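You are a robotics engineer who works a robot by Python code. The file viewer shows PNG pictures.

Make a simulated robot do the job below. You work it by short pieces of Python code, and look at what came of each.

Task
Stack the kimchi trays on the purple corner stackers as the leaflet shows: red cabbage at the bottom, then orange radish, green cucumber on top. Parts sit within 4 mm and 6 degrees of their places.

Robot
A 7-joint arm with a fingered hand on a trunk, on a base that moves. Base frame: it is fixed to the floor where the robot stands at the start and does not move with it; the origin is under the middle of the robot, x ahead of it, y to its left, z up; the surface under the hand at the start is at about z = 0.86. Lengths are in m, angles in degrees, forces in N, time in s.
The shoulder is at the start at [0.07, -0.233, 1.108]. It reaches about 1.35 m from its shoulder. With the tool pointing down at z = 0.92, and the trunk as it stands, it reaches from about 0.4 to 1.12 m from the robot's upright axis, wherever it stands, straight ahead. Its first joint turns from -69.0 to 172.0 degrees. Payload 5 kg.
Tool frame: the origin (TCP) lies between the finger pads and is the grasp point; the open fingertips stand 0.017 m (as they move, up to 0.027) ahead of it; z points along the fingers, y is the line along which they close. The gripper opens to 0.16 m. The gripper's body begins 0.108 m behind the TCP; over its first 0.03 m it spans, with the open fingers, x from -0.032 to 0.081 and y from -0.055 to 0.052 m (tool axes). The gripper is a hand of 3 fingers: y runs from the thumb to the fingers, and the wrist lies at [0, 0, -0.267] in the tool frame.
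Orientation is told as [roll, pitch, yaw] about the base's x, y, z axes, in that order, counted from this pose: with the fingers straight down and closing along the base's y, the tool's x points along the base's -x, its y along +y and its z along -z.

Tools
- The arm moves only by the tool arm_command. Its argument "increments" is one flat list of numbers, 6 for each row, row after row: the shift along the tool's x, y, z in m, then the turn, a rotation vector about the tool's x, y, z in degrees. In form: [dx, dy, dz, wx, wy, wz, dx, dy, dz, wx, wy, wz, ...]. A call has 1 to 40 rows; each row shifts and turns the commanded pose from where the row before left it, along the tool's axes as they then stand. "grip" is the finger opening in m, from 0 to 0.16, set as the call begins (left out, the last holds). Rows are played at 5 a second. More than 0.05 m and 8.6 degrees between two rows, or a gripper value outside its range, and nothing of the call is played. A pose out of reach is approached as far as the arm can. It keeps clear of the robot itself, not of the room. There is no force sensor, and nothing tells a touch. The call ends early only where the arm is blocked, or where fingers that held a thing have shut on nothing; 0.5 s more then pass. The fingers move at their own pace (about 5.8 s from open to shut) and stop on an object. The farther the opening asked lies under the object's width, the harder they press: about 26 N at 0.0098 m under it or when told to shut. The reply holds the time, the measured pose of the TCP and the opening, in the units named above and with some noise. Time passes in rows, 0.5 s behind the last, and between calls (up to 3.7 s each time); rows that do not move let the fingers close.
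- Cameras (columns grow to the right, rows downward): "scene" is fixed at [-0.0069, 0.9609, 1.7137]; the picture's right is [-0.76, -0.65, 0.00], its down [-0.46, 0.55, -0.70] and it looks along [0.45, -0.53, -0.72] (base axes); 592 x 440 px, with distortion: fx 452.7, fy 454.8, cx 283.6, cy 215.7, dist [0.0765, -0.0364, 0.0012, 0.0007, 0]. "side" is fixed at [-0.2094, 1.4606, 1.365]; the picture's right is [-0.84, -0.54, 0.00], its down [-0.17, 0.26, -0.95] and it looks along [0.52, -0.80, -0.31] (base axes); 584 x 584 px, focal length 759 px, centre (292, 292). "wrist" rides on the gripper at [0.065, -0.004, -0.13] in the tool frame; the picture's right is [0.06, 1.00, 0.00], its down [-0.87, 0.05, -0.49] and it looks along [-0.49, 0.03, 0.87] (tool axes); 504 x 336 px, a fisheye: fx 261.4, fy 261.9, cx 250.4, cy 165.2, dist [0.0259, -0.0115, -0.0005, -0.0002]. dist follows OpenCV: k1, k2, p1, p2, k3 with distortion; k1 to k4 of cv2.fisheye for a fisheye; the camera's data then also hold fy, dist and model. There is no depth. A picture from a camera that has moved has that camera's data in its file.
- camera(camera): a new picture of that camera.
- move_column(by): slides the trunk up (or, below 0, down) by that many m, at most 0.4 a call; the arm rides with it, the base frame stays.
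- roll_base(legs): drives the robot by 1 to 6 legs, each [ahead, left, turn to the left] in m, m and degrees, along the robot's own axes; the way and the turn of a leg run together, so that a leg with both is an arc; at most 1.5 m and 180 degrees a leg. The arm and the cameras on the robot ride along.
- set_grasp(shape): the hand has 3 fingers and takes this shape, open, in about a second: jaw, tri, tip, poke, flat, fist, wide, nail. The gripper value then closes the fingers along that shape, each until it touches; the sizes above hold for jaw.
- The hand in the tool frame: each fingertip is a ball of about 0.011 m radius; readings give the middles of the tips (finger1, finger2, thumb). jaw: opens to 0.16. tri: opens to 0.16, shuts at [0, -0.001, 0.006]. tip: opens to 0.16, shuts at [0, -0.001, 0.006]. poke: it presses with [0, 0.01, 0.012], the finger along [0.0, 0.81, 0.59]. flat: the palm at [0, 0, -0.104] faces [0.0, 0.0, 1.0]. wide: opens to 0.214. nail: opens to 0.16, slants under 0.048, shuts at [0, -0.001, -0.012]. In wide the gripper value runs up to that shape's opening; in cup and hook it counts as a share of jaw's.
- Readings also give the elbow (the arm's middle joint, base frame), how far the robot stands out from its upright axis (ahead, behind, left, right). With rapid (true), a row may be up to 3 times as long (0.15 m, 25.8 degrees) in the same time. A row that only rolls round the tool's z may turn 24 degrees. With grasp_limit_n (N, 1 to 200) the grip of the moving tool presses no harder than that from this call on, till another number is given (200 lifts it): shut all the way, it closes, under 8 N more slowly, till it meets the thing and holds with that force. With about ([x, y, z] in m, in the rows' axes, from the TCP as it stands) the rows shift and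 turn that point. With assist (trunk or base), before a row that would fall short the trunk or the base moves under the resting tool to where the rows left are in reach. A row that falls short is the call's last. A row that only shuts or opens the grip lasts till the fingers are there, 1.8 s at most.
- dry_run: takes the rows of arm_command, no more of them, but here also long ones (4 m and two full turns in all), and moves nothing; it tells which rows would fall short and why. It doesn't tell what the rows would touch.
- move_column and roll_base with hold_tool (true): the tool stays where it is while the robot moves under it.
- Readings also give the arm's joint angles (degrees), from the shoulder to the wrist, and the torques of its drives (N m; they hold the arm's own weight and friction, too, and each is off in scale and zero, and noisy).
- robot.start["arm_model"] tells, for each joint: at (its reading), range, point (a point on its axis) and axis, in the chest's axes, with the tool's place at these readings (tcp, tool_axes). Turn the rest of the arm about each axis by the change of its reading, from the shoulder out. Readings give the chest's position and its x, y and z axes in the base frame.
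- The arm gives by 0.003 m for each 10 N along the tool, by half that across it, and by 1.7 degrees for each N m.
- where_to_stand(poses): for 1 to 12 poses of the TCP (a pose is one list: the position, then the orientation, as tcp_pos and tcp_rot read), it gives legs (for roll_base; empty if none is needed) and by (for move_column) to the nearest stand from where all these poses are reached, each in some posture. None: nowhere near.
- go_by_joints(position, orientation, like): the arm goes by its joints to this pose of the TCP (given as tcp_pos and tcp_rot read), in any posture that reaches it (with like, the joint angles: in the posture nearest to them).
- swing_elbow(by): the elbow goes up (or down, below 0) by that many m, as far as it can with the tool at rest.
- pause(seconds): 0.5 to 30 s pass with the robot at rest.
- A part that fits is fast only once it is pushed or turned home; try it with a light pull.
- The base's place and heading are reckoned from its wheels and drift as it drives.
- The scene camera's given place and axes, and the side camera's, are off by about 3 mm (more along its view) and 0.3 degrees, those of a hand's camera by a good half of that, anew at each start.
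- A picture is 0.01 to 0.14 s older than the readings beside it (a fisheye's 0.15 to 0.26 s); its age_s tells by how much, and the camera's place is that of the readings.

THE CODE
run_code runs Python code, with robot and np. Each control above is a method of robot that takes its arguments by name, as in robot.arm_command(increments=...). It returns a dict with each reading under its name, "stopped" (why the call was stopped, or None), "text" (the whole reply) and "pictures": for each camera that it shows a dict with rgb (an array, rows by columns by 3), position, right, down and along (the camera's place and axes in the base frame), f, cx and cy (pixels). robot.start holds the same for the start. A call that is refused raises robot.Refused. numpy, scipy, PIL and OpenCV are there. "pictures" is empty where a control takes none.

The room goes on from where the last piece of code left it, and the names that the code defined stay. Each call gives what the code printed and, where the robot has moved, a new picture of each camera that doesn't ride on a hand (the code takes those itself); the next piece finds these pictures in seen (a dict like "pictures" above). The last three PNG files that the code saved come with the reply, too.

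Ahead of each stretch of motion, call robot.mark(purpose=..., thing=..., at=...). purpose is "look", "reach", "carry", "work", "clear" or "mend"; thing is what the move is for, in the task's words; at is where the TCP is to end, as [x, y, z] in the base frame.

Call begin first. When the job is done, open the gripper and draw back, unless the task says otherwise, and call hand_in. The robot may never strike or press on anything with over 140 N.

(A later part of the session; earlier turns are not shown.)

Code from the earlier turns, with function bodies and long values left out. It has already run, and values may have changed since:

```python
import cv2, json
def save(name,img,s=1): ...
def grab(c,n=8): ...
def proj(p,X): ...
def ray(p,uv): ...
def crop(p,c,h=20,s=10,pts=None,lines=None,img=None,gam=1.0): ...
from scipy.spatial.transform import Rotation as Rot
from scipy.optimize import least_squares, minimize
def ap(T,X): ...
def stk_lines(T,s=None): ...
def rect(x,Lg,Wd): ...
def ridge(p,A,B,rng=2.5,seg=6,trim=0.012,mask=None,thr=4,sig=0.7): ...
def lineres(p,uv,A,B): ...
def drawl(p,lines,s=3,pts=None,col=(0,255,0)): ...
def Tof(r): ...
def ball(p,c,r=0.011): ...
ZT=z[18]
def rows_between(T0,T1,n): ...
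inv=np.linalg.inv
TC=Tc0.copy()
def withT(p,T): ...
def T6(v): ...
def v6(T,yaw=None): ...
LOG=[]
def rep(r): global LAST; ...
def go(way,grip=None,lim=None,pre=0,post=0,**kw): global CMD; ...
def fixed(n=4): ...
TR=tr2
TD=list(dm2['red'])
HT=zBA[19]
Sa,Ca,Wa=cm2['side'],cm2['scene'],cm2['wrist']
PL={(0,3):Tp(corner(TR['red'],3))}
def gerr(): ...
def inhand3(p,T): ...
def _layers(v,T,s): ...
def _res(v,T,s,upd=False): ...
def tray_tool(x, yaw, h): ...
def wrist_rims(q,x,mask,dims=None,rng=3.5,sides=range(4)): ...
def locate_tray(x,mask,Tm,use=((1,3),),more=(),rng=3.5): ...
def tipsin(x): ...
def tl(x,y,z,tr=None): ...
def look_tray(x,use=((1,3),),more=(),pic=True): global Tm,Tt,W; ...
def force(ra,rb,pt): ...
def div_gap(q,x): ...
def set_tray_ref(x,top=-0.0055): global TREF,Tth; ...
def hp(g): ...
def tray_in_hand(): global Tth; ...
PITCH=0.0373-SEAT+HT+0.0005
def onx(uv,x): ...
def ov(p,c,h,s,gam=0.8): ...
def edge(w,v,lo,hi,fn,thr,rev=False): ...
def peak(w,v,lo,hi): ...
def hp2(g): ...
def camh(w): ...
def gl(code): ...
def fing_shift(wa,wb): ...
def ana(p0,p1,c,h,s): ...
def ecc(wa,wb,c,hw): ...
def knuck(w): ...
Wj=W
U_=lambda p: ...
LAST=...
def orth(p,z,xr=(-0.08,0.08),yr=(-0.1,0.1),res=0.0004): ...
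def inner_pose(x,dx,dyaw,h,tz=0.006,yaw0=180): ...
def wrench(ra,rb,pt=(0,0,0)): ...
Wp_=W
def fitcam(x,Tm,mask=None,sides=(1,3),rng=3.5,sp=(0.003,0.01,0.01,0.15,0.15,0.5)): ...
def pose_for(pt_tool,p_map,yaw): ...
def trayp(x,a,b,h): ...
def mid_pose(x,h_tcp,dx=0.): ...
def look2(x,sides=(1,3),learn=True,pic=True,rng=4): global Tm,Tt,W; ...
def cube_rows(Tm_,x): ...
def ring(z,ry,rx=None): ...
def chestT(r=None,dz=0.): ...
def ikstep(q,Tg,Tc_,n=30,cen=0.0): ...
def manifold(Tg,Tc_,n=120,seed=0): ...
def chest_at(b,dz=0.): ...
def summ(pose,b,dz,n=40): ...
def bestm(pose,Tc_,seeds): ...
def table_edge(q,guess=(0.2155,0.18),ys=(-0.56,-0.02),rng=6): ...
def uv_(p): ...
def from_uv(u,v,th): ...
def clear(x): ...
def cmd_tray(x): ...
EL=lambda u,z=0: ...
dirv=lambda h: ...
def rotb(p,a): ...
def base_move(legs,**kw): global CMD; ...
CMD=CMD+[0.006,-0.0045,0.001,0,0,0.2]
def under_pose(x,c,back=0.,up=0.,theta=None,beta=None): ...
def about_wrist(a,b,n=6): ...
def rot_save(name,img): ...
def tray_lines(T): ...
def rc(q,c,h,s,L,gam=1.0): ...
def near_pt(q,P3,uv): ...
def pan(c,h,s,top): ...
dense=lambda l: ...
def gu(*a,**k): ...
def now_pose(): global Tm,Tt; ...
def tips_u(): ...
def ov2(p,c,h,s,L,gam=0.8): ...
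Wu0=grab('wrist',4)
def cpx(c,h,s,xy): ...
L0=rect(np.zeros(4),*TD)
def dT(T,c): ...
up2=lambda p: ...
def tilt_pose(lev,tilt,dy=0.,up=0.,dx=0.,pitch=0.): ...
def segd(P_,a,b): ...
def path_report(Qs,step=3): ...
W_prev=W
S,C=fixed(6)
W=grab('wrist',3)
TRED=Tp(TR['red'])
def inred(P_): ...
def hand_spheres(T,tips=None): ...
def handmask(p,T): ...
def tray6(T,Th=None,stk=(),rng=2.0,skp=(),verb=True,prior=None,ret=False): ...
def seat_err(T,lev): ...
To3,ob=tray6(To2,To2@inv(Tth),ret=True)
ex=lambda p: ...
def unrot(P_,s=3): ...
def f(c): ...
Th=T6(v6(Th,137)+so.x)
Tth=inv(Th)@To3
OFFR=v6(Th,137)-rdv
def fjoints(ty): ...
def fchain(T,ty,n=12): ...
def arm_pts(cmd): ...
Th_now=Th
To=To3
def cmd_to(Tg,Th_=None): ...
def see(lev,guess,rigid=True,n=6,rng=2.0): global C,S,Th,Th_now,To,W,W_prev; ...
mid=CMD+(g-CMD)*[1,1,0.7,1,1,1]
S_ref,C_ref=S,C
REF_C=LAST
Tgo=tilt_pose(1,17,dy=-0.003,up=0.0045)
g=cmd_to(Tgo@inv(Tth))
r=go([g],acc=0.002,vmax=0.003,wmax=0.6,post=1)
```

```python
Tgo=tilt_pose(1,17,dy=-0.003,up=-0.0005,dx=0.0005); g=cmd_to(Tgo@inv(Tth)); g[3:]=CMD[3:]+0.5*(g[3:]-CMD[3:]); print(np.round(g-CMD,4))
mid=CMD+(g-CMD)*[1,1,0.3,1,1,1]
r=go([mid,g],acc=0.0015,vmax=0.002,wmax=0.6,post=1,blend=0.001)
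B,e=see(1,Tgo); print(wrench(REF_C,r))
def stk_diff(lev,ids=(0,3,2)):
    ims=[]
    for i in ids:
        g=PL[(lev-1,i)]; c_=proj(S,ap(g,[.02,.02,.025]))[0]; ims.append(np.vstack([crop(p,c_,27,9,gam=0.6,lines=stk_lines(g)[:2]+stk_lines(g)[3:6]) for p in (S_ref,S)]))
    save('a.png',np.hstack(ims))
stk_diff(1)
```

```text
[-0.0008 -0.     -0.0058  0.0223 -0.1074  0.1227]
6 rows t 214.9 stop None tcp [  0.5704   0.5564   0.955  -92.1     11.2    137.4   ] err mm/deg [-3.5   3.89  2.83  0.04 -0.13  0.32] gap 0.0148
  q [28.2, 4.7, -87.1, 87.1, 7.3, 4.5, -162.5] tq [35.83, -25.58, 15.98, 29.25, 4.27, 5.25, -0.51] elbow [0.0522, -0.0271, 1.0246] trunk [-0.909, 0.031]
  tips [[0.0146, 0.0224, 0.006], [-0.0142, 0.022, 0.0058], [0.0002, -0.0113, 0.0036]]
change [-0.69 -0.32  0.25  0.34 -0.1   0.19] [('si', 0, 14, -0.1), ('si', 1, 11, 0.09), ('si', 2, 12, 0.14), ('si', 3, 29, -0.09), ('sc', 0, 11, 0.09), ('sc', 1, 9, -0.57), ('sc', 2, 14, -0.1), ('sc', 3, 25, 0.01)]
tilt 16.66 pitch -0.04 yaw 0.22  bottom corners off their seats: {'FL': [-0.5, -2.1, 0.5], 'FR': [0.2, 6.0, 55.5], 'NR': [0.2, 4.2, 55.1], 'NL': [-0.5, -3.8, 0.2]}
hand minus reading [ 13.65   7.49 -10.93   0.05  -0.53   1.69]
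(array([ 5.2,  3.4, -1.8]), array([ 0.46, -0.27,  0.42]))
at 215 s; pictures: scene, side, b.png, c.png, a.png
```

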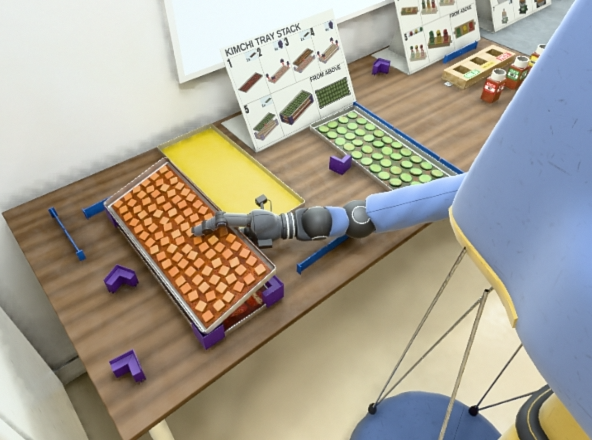

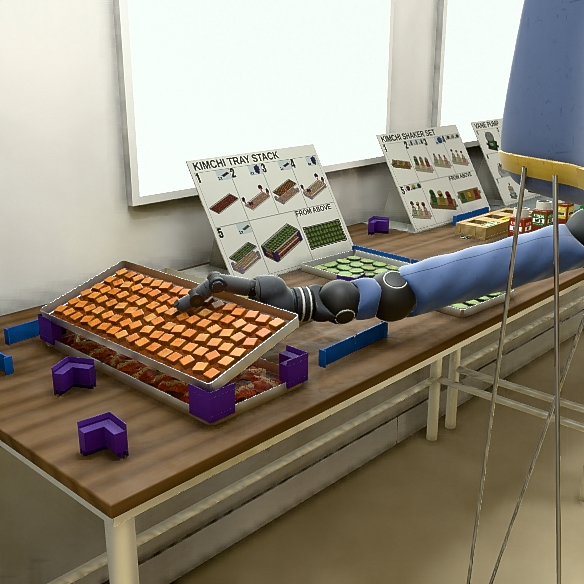

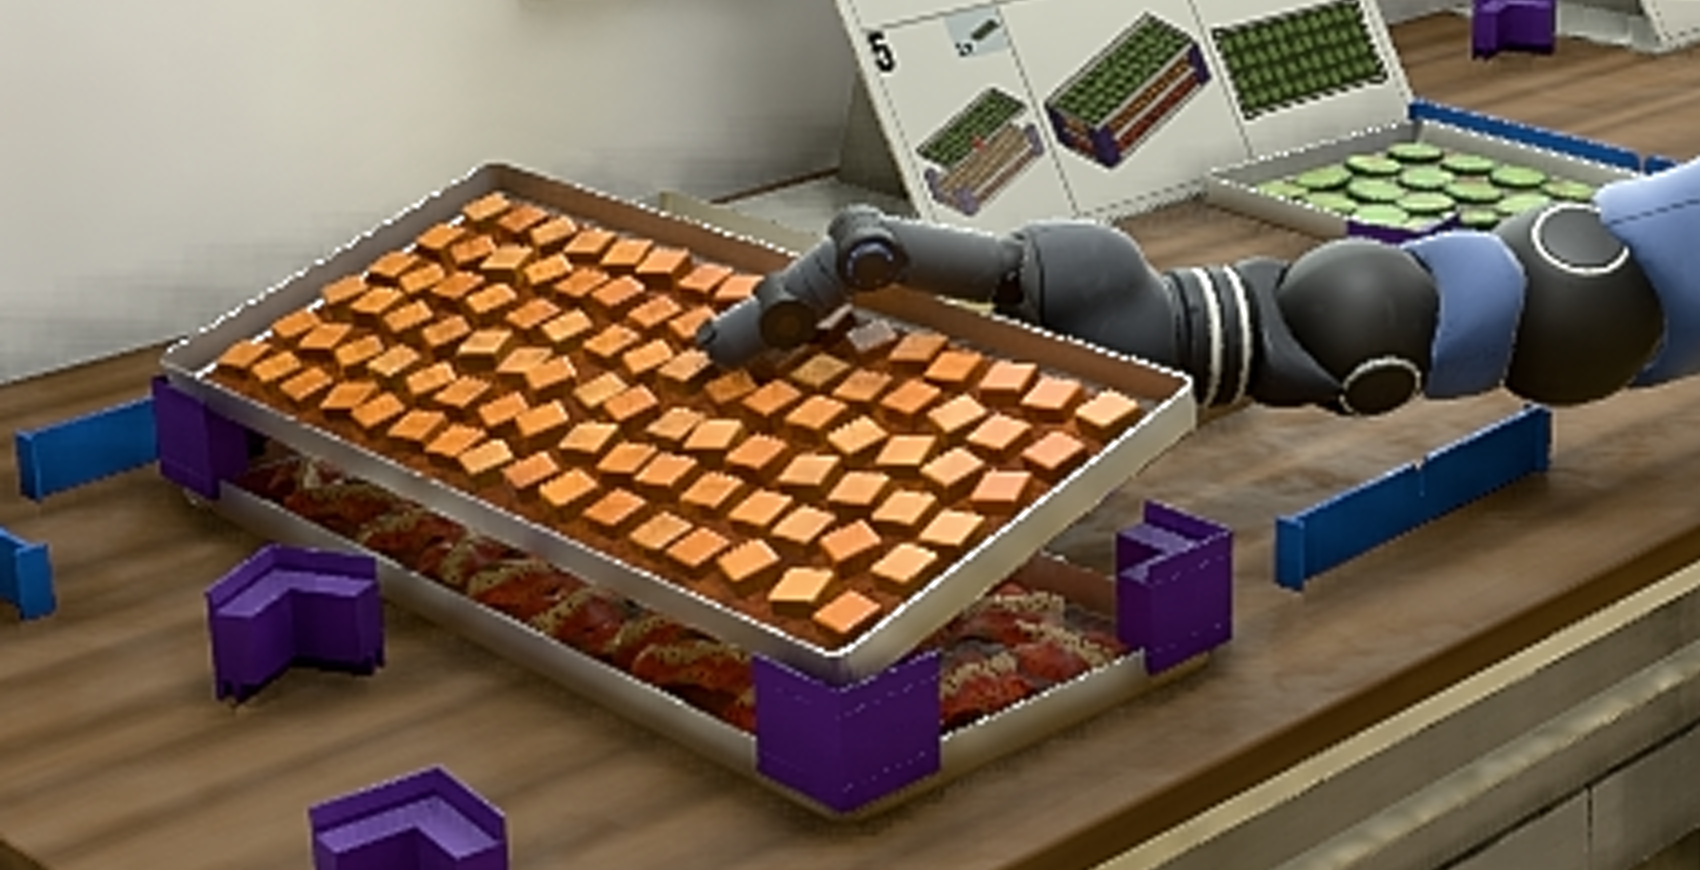

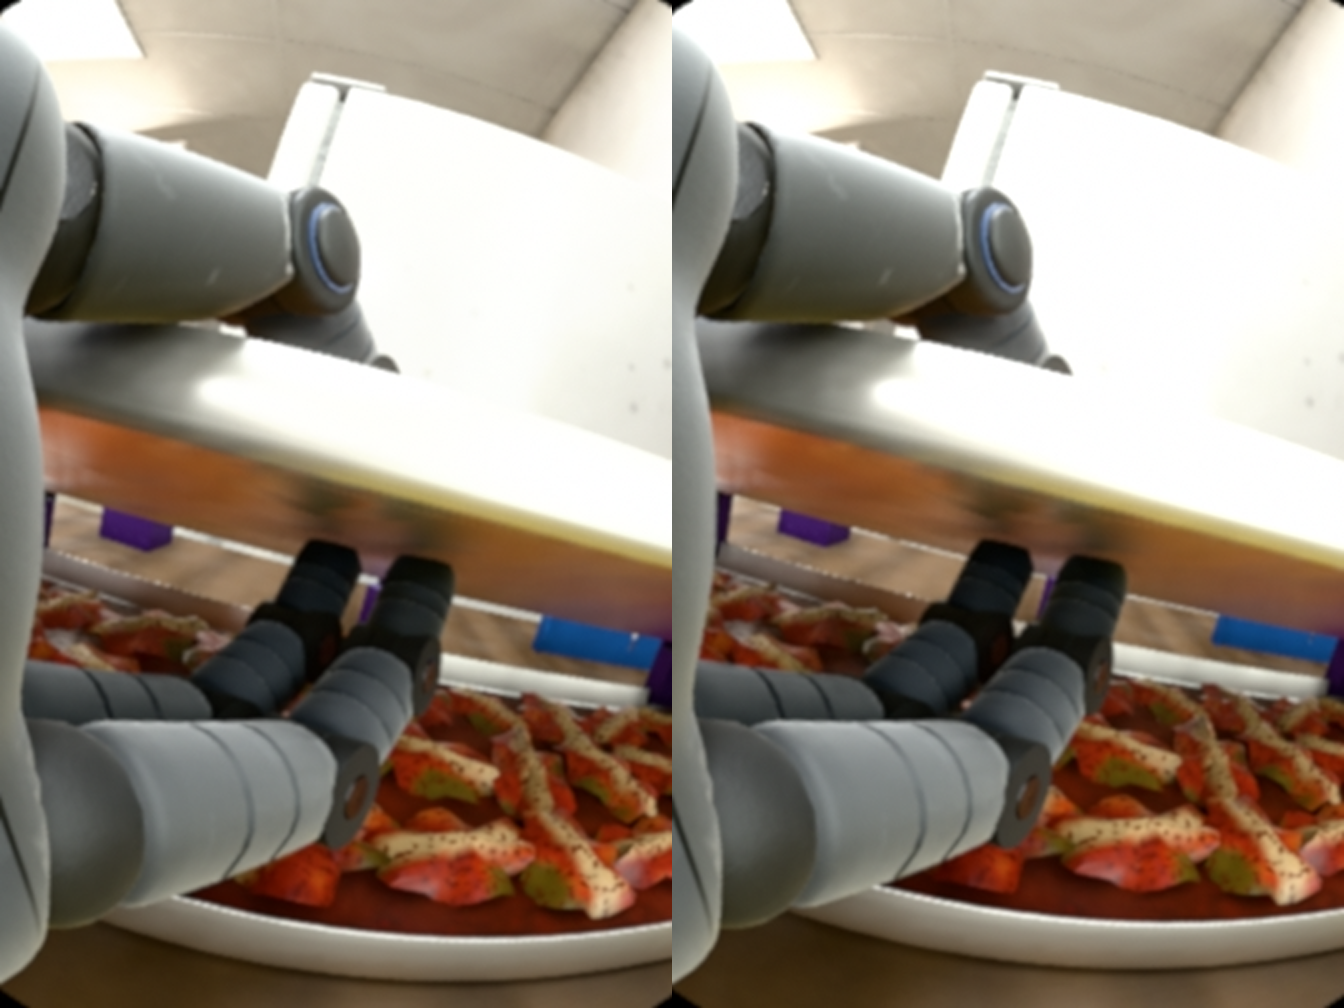

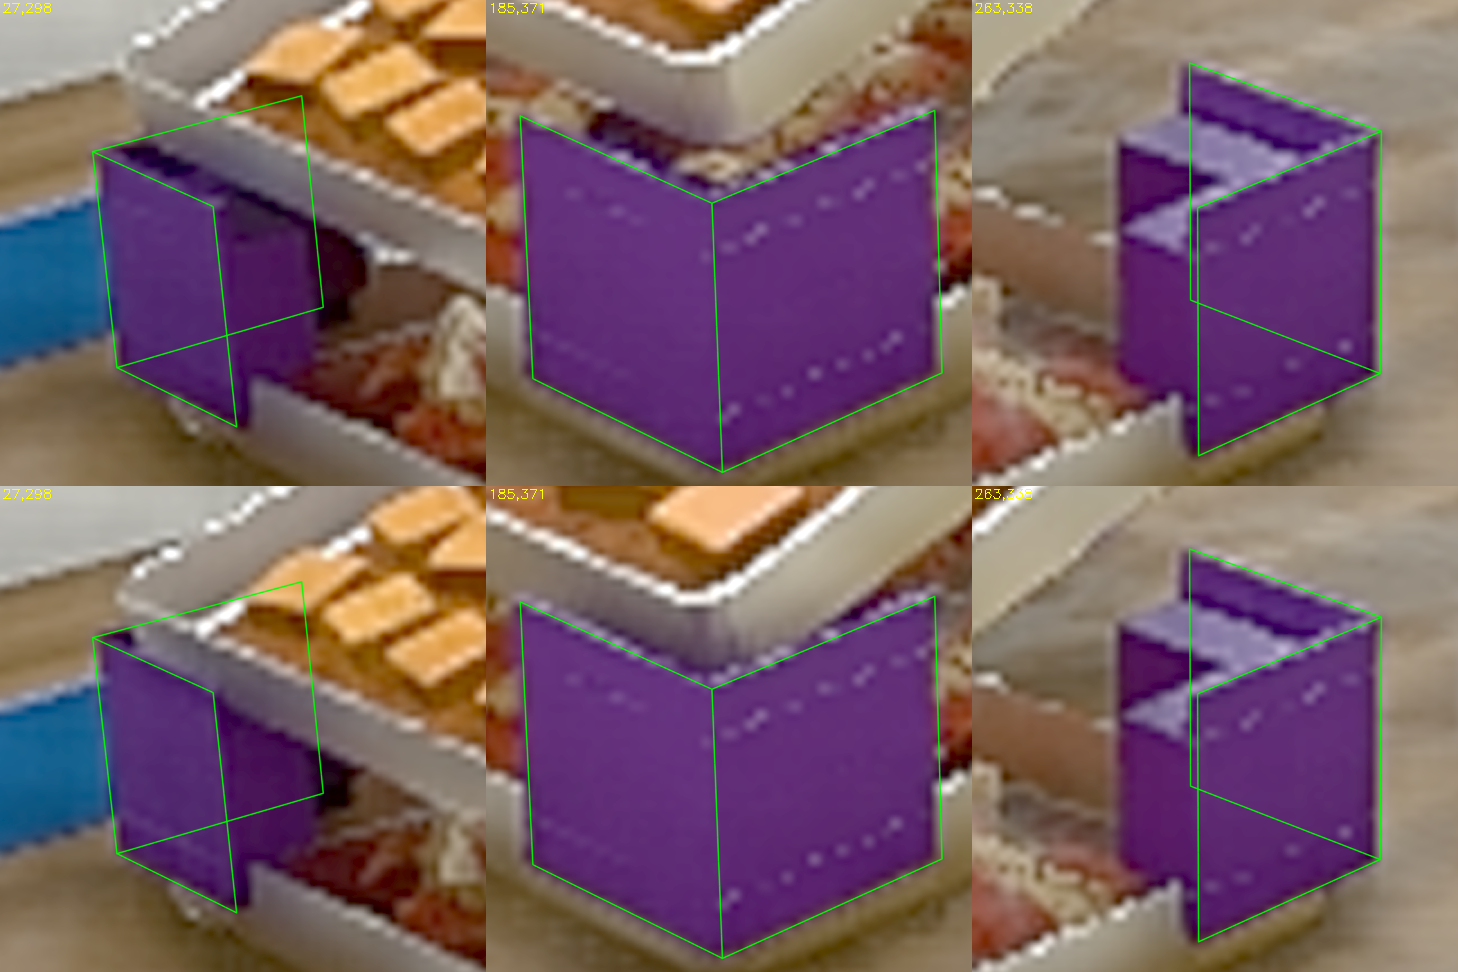

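```python
OFFR=np.array([0.0134,0.0074,-0.0103,0.62,-0.45,1.55]); Th=T6(v6(Tof(LAST),CMD[5])+OFFR); Th_now=Th
def link_R(T,ty):
    J_=fjoints(ty); d=J_[3]-J_[2]; return T[:3,:3]@Rot.from_euler('x',np.arctan2(-d[0],d[1])).as_matrix()
def edge_gap(Tt_,To_,ty):
    P_,r_=fchain(Tt_,ty,30); X=(ap(inv(To_),P_)+[0,0,HT])*1e3; dy=np.maximum(-TD[1]/2*1e3-1-X[:,1],0); d=np.hypot(dy,np.maximum(-X[:,2],0))-r_; sel=np.tile(np.arange(90)<60,2); return d[sel].min()
def sim_open(Th0,To0,ty0,ty1,lev,h1,dy1,n=40,roll1=None,verb=4,dx1=0.):
    v=v6(Th0,137.); B=inred(ap(To0,L0[:4]-[0,0,HT]))-L0[:4]*1e3; tilt=-Rot.from_matrix((inv(TRED)@To0)[:3,:3]).as_euler('xyz',degrees=True)[0]
    dx0,dy0=B[[0,3],:2].mean(0)*1e-3; To_=tilt_pose(lev,tilt,dy=dy0,dx=dx0); v0=v.copy(); ty=ty0; out=[]
    tip=lambda v,ty:ap(T6(v),[[0,ty*1e-3,0.006]])[0]
    re=-(ap(inv(To_),[tip(v,ty)])[0][2]+HT); par=T6(v)[:3,0]@To_[:3,2]
    for k in range(1,n+1):
        s=k/n; tyn=ty0+(ty1-ty0)*s; cpt=tip(v,ty)+re*To_[:3,2]; a_=link_R(T6(v),ty).T@(cpt-tip(v,ty)); b_=ap(inv(To_),[cpt])
        def mk(u): return np.r_[u[0],u[1],v0[2]+(ZT+h1-v0[2])*s,v0[3]+((v0[3] if roll1 is None else roll1)-v0[3])*s,u[2],v0[5]],tilt_pose(lev,u[3],dy=dy0+(dy1-dy0)*s,dx=dx0+(dx1-dx0)*s)
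        def f(u):
            vn,Tn=mk(u); return np.r_[(tip(vn,tyn)+link_R(T6(vn),tyn)@a_-ap(Tn,b_)[0])*1e3,(T6(vn)[:3,0]@Tn[:3,2]-par*(1-s))*100]
        u=least_squares(f,np.r_[v[:2],v[4],tilt],x_scale=[1e-3,1e-3,1,1]).x; v,To_=mk(u); tilt=u[3]; ty=tyn; out.append((ty,v,tilt))
        if verb and k%verb==0:
            P_,r_=fchain(T6(v),ty); print('ty %.1f tilt %.1f tool d(red) %s roll %.1f pitch %.1f low %.1f edgegap %.1f'%(ty,tilt,np.round(TRED[:3,:3].T@(v-v0)[:3]*1e3,1),v[3],v[4],(inred(P_)[:,2]-r_).min()-PITCH*(lev-1)*1e3,edge_gap(T6(v),To_,ty)))
    return out
print(np.round(v6(Th,137),4),(Th[2,3]-ZT)*1e3)
o=sim_open(Th,To,22.2,58,1,0.100,-0.001,roll1=-90)
```

```text
[  0.5838   0.5638   0.9447 -91.48    10.75   138.95  ] 96.02672509545084
ty 25.8 tilt 15.0 tool d(red) [-0.4 -0.8  0.4] roll -91.3 pitch 9.6 low 25.9 edgegap 15.6
ty 29.4 tilt 13.3 tool d(red) [-0.6 -1.5  0.8] roll -91.2 pitch 8.5 low 25.1 edgegap 14.8
ty 32.9 tilt 11.6 tool d(red) [-0.7 -2.2  1.2] roll -91.0 pitch 7.4 low 24.4 edgegap 13.8
ty 36.5 tilt 10.0 tool d(red) [-0.8 -2.9  1.6] roll -90.9 pitch 6.3 low 23.8 edgegap 12.7
ty 40.1 tilt 8.3 tool d(red) [-0.7 -3.6  2. ] roll -90.7 pitch 5.3 low 23.3 edgegap 10.3
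ty 43.7 tilt 6.7 tool d(red) [-0.5 -4.2  2.4] roll -90.6 pitch 4.2 low 22.9 edgegap 5.0
ty 47.3 tilt 5.1 tool d(red) [-0.2 -4.8  2.8] roll -90.4 pitch 3.2 low 22.6 edgegap -0.1
ty 50.8 tilt 3.5 tool d(red) [ 0.3 -5.3  3.2] roll -90.3 pitch 2.2 low 22.4 edgegap -5.0
ty 54.4 tilt 1.9 tool d(red) [ 0.8 -5.9  3.6] roll -90.1 pitch 1.2 low 22.3 edgegap -9.7
ty 58.0 tilt 0.3 tool d(red) [ 1.4 -6.4  4. ] roll -90.0 pitch 0.2 low 22.4 edgegap -13.1
at 215 s; pictures: none, as the robot has not moved
```

```python
def step_open(o,ty1,grip,n):
    global CMD
    ts=np.array([a[0] for a in o]); V_=np.array([a[1] for a in o]); Qs=[CMD.copy()]
    for t in np.linspace(ts[0],ty1,n+1)[1:]: Qs.append(cmd_to(T6(np.array([np.interp(t,ts,V_[:,j]) for j in range(6)]))))
    rows=np.array([rows_between(T6(a),T6(b_),1)[0] for a,b_ in zip(Qs[:-1],Qs[1:])]+[np.zeros(6)]*2)
    r=robot.arm_command(increments=rows.ravel().tolist(),grip=grip); CMD=Qs[-1]; rep(r); return r,np.interp(ty1,ts,[a[2] for a in o])
def see_tilted(lev,t_lo,t_hi):
    global S,C
    S,C=fixed(2); best=[]
    for t in np.arange(t_lo,t_hi,0.4):
        l=ap(tilt_pose(lev,t,dy=-0.002),L0); best.append((sum(len(ridge(p,l[i],l[i+1],rng=1.2,thr=12)) for p in (S,C) for i in (0,1,2)),t))
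    print('tilt guess',max(best)); return see(lev,tilt_pose(lev,max(best)[1],dy=-0.002),rigid=False)
robot.mark(purpose='carry',thing='orange radish tray',at=[0.572,0.548,0.956])
r,tl_=step_open(o,35.5,0.045,6)
B,e=see_tilted(1,5,17); stk_diff(1); print(wrench(REF_C,r))
```

```text
t 217.0 stop None tcp [  0.5695   0.5531   0.9536 -91.       7.2    137.5   ] err mm/deg [-3.05  3.11 -0.02  0.59 -0.02  0.37] gap 0.0519
  q [27.6, 5.0, -86.2, 87.8, 6.2, 3.1, -159.1] tq [31.95, -23.24, 13.77, 24.66, 3.04, 3.92, -0.19] elbow [0.0469, -0.0247, 1.019] trunk [-0.909, 0.031]
  tips [[0.0146, 0.0411, 0.0064], [-0.0153, 0.0394, 0.0057], [-0.0002, -0.0349, 0.0044]]
tilt guess (100, np.float64(7.000000000000002))
change [ 1.46  1.32  1.25 -0.82 -0.09  0.47] [('si', 0, 13, -0.09), ('si', 1, 11, 0.02), ('si', 2, 15, 0.19), ('si', 3, 29, -0.1), ('sc', 0, 11, -0.01), ('sc', 1, 13, 0.1), ('sc', 2, 13, -0.18), ('sc', 3, 25, 0.1)]
tilt 7.82 pitch -0.03 yaw 0.48  bottom corners off their seats: {'FL': [0.7, 0.9, -0.1], 'FR': [2.3, 2.7, 26.0], 'NR': [2.3, -1.1, 25.7], 'NL': [0.7, -2.9, -0.4]}
hand minus reading [ 13.4    7.4  -10.3    0.62  -0.45   1.55]
(array([2.5, 0.7, 6. ]), array([-0.17, -0.13,  0.28]))
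at 218 s; pictures: scene, side, b.png, c.png, a.png
```

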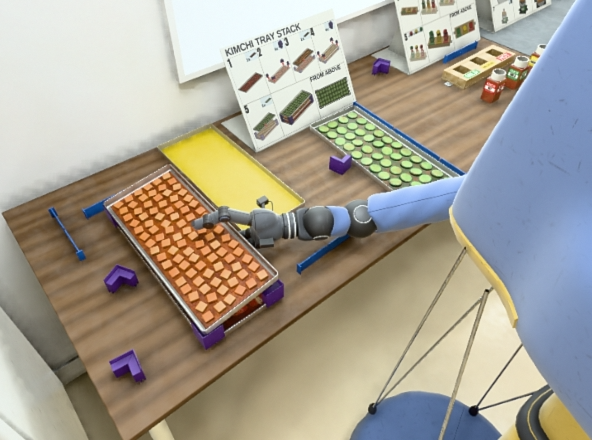

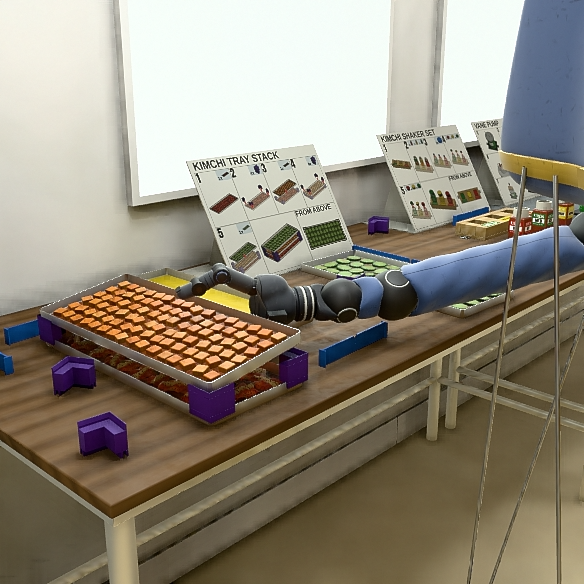

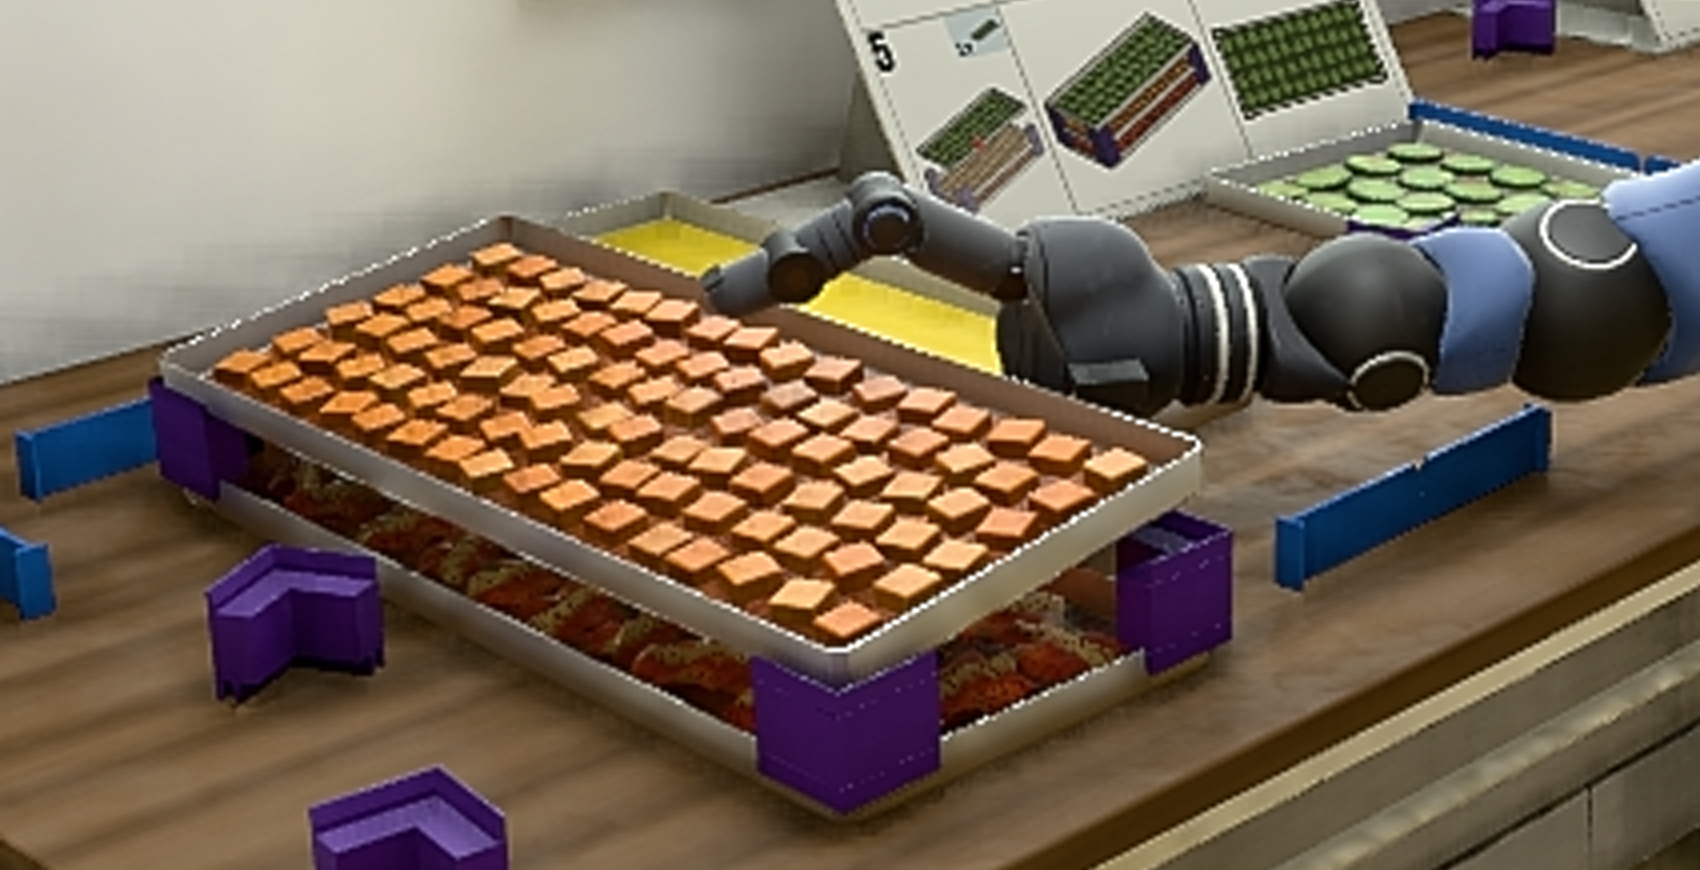

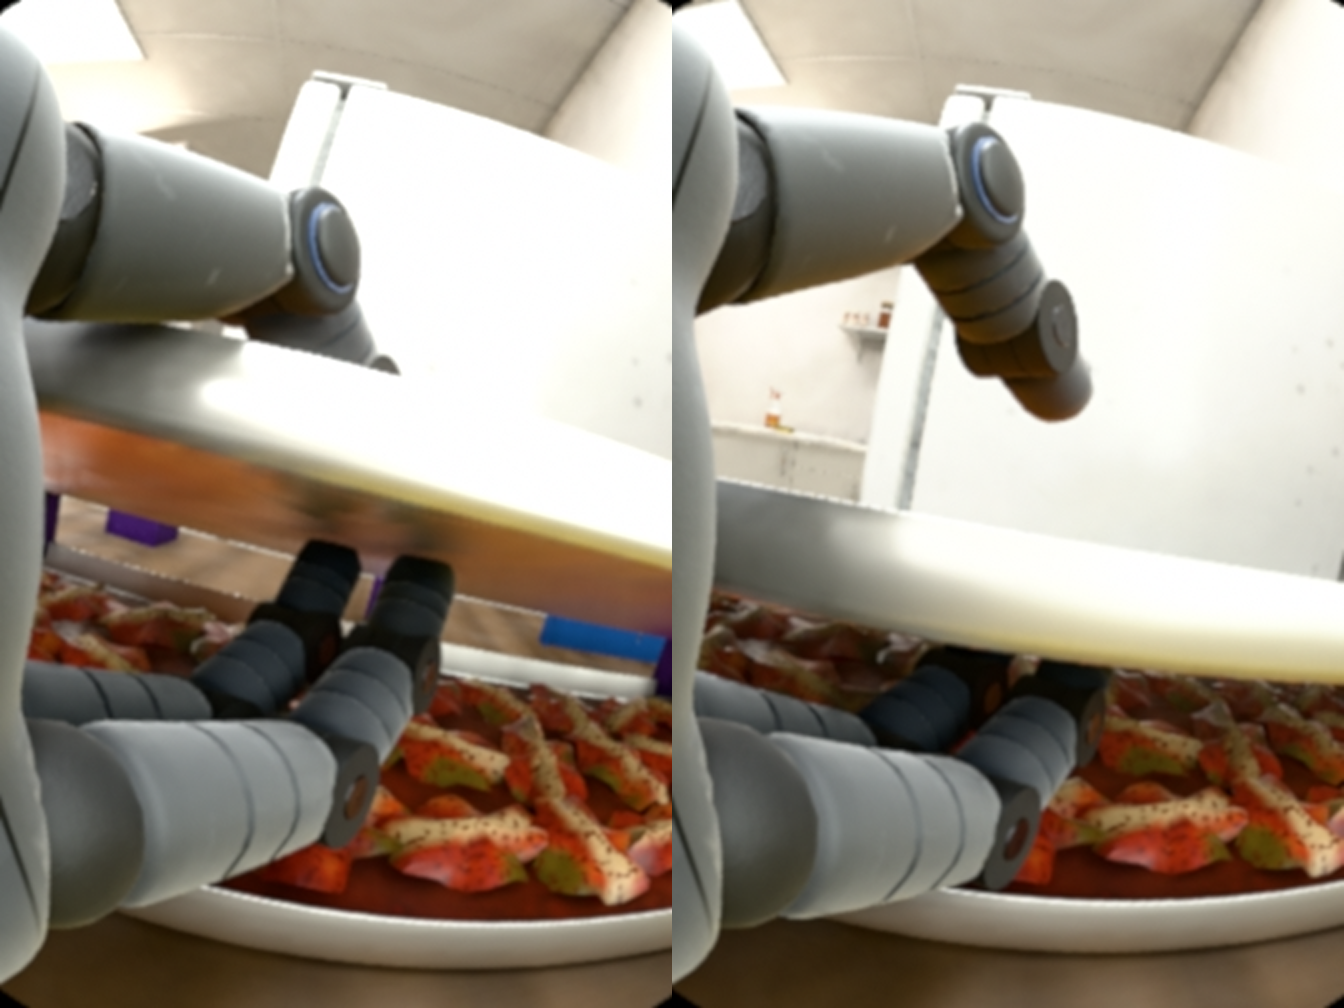

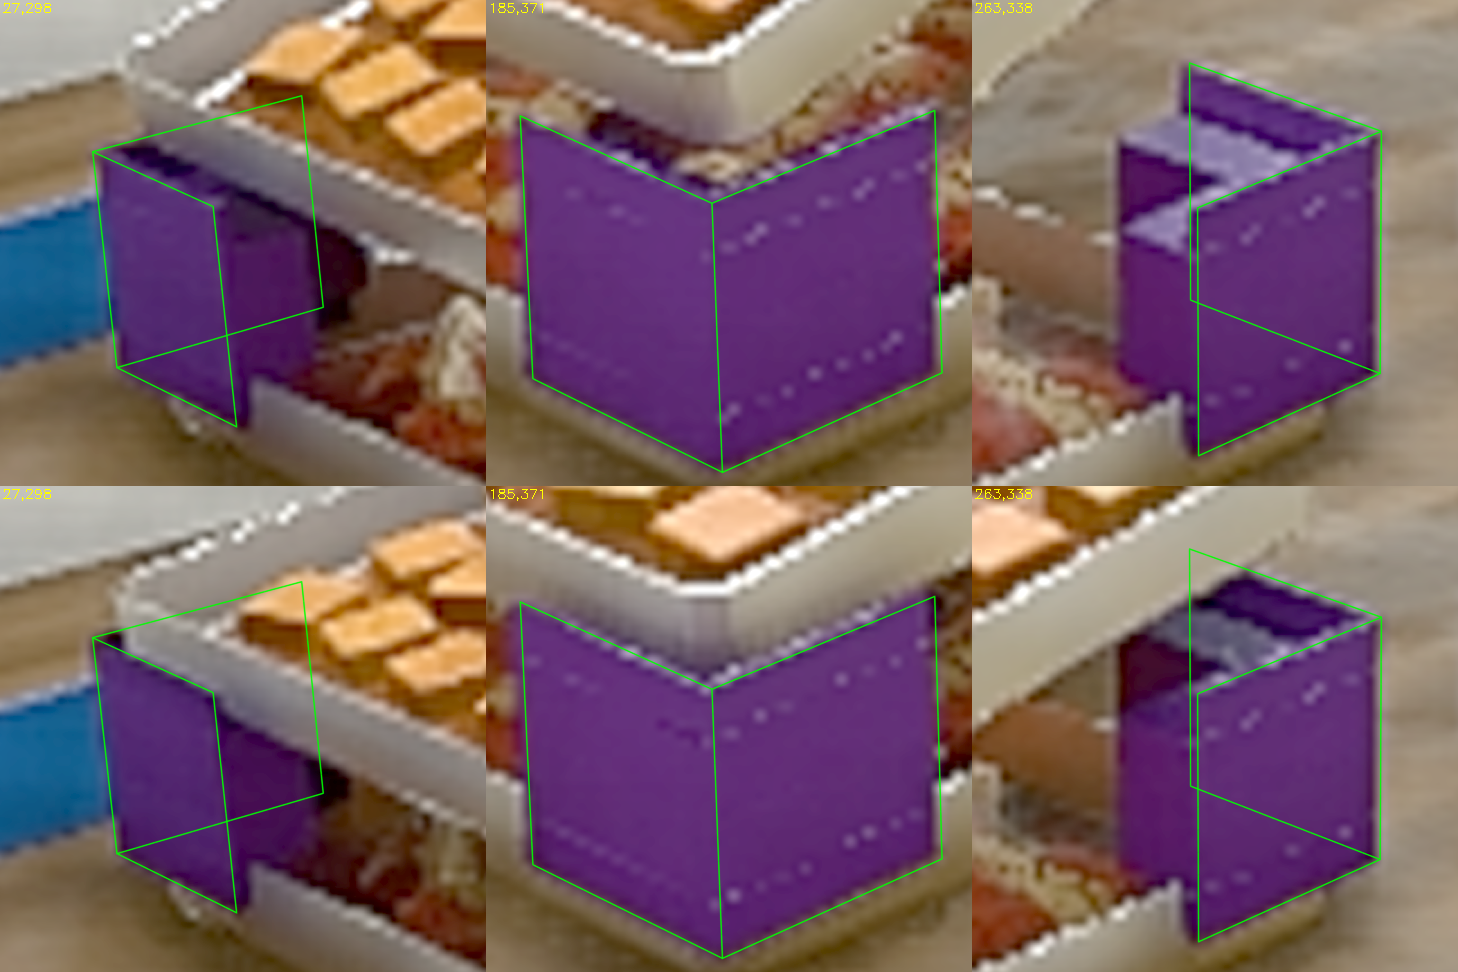

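```python
def hand_fit(lev,Th0,verb=True):
    """hand pose from the wrist picture: lower tray's right rim and the held tray's right rim"""
    lr=rect(TR['red']+[0,0,PITCH*(lev-1),0] if lev==1 else TR['org'],*TD); lo=ap(To,L0); T_=Th0
    mk=np.ones(W['rgb'].shape[:2],np.uint8); q=withT(W,Th0@TC); P_,r_=fchain(Th0,np.mean([t[1] for t in LAST['fingertips'][:2]])*1e3)
    for c_,rr in zip(P_,r_): uv=proj(q,[c_])[0]; cv2.circle(mk,(int(uv[0]),int(uv[1])),int(262*(rr+4)*1e-3/np.linalg.norm(c_-q['position'])),0,-1)
    mk[305:]=0
    for k in range(3):
        q=withT(W,T_@TC); u1=ridge(q,lr[1],lr[2],rng=5 if k==0 else 1.5,mask=mk>0,sig=1.2,thr=2)
        f=lambda c:np.r_[lineres(withT(W,T6(v6(Th0,137)+c)@TC),u1,lr[1],lr[2])/0.7,c/[1e-3,1e-3,2e-3,.3,.3,.3]]
        c=least_squares(f,np.zeros(6),loss='soft_l1',x_scale=[1e-3]*3+[.3]*3).x; T_=T6(v6(Th0,137)+c)
    if verb: print('hand fit',len(u1),np.round(c*[1e3,1e3,1e3,1,1,1],2),'height',round((T_[2,3]-ZT)*1e3,1),np.round(v6(T_,137)[3:],1))
    return T_,u1
T_,u1=hand_fit(1,Th)
q=withT(W,TC)
for px,ty in (((345,836),41.1),((353,796),22.4)):
    d=ray(q,unrot([px],2))[0]; print([np.round((q['position']+d*(x_*1e-3-q['position'][0])/d[0])*1e3,1).tolist() for x_ in (26,27,28)],np.round(fjoints(ty)[1],1))
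P_,r_=fchain(T_,40.2); Bq=inred(P_); k=(Bq[:,2]-r_).argmin(); print('lowest',np.round(Bq[k]-[0,0,r_[k]],1),'edge gap',edge_gap(T_,To,40.2))
print('tips in tray',np.round((ap(inv(To)@T_,np.array(LAST['fingertips']))+[0,0,HT])*1e3,1))
q=withT(W,T_@TC); rot_save('c.png',drawl(q,tray_lines(To)+tray_lines(TRED)+[ball(q,P_[i],r_[i]*1e-3) for i in (0,6,11,23,47,59)],3,pts=u1))
```

```text
hand fit 32 [-0.03 -0.14 -0.55 -0.02  0.03  0.04] height 94.1 [-90.4   6.8 139.1]
[[26.0, 68.3, -50.3], [27.0, 66.5, -52.3], [28.0, 64.8, -54.3]] [ 60.7 -57.7]
[[26.0, 59.0, -48.0], [27.0, 57.4, -50.1], [28.0, 55.9, -52.2]] [ 53.6 -54.7]
lowest [-64.3 -71.6  19.4] edge gap 12.215178594720026
tips in tray [[-10.5 -28.7 -10.5]
 [-36.6 -13.9 -10.4]
 [-32.2 -28.9  63.8]]
at 218 s; pictures: c.png
```

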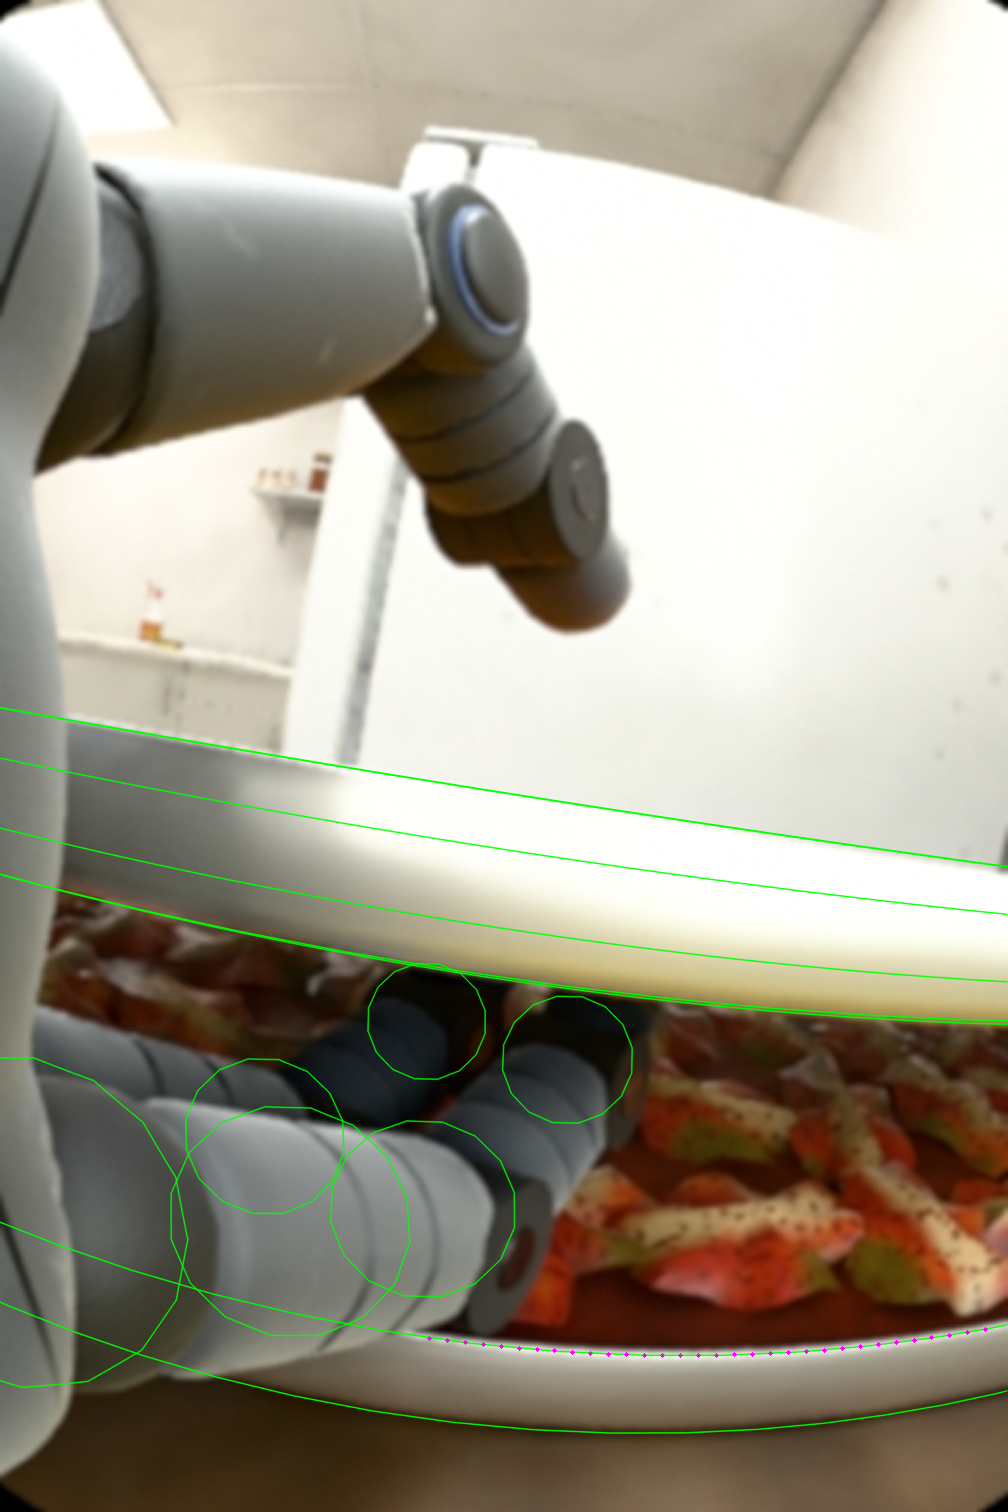

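```python
q=withT(W,TC); oc=q['position']*1e3
def onx(px,x_,s=3): d=ray(q,unrot([px],s))[0]; return np.round(oc+d*(x_-oc[0])/d[0],1).tolist()
print('thumb knuckle',[onx((487,272),x_) for x_ in (12,13,14,15)]); print('thumb distal',[onx((580,490),x_) for x_ in (11,12,13)])
print('finger distal (22.4)',[onx((427,668),x_,2) for x_ in (26,27,28)])
print('thumb knuckle (11.3)',[onx((328,248),x_,2) for x_ in (12,13,14,15)])
sil=ray(q,unrot([(160,1100),(300,1120),(420,1137),(180,1377),(300,1360),(420,1330)]))
def f(u):
    a=np.array([15,u[0],-112]); b_=np.array([15,u[1],-55]); d=(b_-a)/np.linalg.norm(b_-a); n=np.cross(sil,d); n/=np.linalg.norm(n,axis=1)[:,None]; return np.abs(n@(a-oc))-u[2]
so=least_squares(f,[35,63,13]); print(so.x,np.round(so.fun,2))
sil=ray(q,unrot([(150,168),(270,176),(390,188),(120,452),(250,422),(370,385)]))
def f(u):
    a=np.array([0,u[0],-112]); b_=np.array([0,u[1],-55]); d=(b_-a)/np.linalg.norm(b_-a); n=np.cross(sil,d); n/=np.linalg.norm(n,axis=1)[:,None]; return np.abs(n@(a-oc))-u[2]
so=least_squares(f,[-35,-63,13]); print(so.x,np.round(so.fun,2))
sil=ray(q,unrot([(460,1112),(500,1072),(560,1205),(598,1155)]))
def f(u):
    a=np.array([15,u[0],-55]); b_=np.array([15,u[1],-14]); d=(b_-a)/np.linalg.norm(b_-a); n=np.cross(sil,d); n/=np.linalg.norm(n,axis=1)[:,None]; return np.abs(n@(a-oc))-u[2]
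so=least_squares(f,[63,55,11]); print(so.x,np.round(so.fun,2))
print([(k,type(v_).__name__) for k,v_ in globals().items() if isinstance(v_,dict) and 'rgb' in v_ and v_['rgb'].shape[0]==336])
```

```text
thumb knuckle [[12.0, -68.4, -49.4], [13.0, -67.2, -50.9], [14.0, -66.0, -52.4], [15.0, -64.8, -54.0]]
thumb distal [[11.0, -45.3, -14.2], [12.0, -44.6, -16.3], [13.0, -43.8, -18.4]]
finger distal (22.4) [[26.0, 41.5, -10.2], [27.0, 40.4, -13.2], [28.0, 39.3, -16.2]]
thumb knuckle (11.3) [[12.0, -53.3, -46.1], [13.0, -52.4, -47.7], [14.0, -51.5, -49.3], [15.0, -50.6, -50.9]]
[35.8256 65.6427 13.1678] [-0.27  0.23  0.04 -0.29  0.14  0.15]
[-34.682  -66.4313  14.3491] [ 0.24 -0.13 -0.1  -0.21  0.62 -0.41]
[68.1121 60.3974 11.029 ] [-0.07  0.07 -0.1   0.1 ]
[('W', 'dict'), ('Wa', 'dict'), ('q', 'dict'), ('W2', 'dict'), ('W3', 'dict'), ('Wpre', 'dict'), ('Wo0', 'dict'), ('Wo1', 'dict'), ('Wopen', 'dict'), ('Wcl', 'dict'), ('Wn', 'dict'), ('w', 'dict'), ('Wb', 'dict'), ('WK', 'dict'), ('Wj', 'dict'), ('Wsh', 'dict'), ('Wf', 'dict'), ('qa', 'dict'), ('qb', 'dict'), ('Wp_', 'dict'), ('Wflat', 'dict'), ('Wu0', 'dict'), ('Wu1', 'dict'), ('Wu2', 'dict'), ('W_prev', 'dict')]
at 218 s; pictures: none, as the robot has not moved
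```

```python
names=['Wj','Wopen','Wu0','Wu1','Wo0','Wo1','Wb','Wsh','Wp_','Wa']
for n_ in names:
    p=globals()[n_]; c_=p.get('clock'); rr=min(LOG,key=lambda l:abs(l[1]['clock']-c_))[1]; print(n_,c_,rr['clock'],rr['shape'],rr['finger_gap'],rr['fingertips'][0])
save('a.png',np.hstack([up2(Wj),up2(Wu0),up2(Wa)]))
```

```text
Traceback (most recent call last):
  File "code144", line 4, in <module>
    p=globals()[n_]; c_=p.get('clock'); rr=min(LOG,key=lambda l:abs(l[1]['clock']-c_))[1]; print(n_,c_,rr['clock'],rr['shape'],rr['finger_gap'],rr['fingertips'][0])
                                           ~~~^^^^^^^^^^^^^^^^^^^^^^^^^^^^^^^^^^^^^^^^
  File "code144", line 4, in <lambda>
    p=globals()[n_]; c_=p.get('clock'); rr=min(LOG,key=lambda l:abs(l[1]['clock']-c_))[1]; print(n_,c_,rr['clock'],rr['shape'],rr['finger_gap'],rr['fingertips'][0])
                                                                    ~~~~~~~~~~~~~^~~
TypeError: unsupported operand type(s) for -: 'float' and 'NoneType'
at 218 s; pictures: none, as the robot has not moved
```

```python
ims=[]
for n_ in names:
    im=np.ascontiguousarray(np.rot90(globals()[n_]['rgb'],-1)); cv2.putText(im,n_,(200,20),0,0.6,(255,0,0),2); ims.append(im)
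save('a.png',np.vstack([np.hstack(ims[:5]),np.hstack(ims[5:])]))
print(robot.start.keys()); print(robot.start['fingertips'], robot.start['pictures'].keys())
```

```text
dict_keys(['stopped', 'text', 'clock', 'tcp_pos', 'tcp_rot', 'finger_gap', 'shape', 'fingertips', 'joint angles', 'joint torques', 'elbow', 'trunk travel left (down, up)', 'robot x, y, heading', 'stands out', 'chest position', 'chest axes', 'pictures', 'arm_model'])
[[0.0152, 0.0896, 0.0062], [-0.0149, 0.0897, 0.0067], [0.0004, -0.0913, 0.0052]] dict_keys(['scene', 'wrist', 'side'])
at 218 s; pictures: a.png
```

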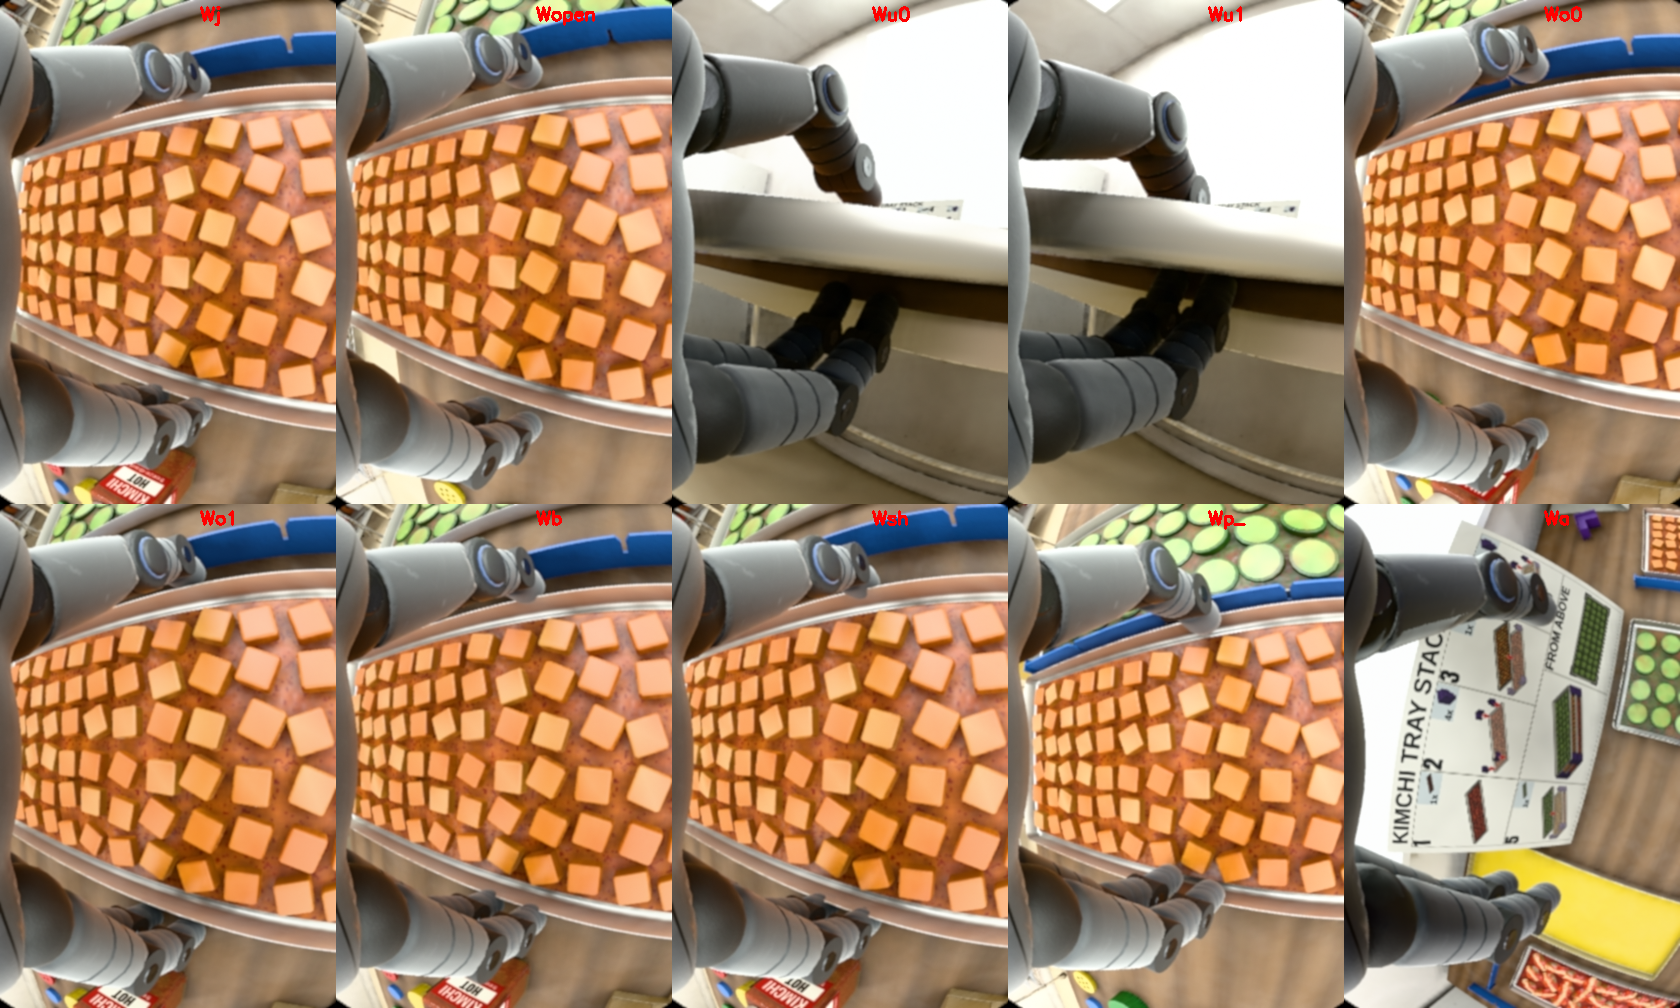

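```python
def cut(p,s=6):
    im=np.ascontiguousarray(np.rot90(p['rgb'],-1))[270:490,120:230]; im=cv2.resize(im,None,fx=s,fy=s,interpolation=cv2.INTER_CUBIC); return (255*(im/255.)**0.55).astype(np.uint8)
save('a.png',np.hstack([cut(p,4) for p in (robot.start['pictures']['wrist'],Wp_,Wu0,W)]))
print([(l[1]['clock'],l[1]['finger_gap'],l[1]['fingertips'][0]) for l in LOG if l[1]['shape']=='jaw' and l[1]['finger_gap']>0.065])
```

```text
[(5.8, 0.1601, [0.0152, 0.0896, 0.0062]), (94.5, 0.1401, [0.0153, 0.0811, 0.0055]), (117.3, 0.1599, [0.0148, 0.103, -0.0002]), (117.8, 0.1599, [0.0159, 0.1009, 0.0019])]
at 218 s; pictures: a.png
```

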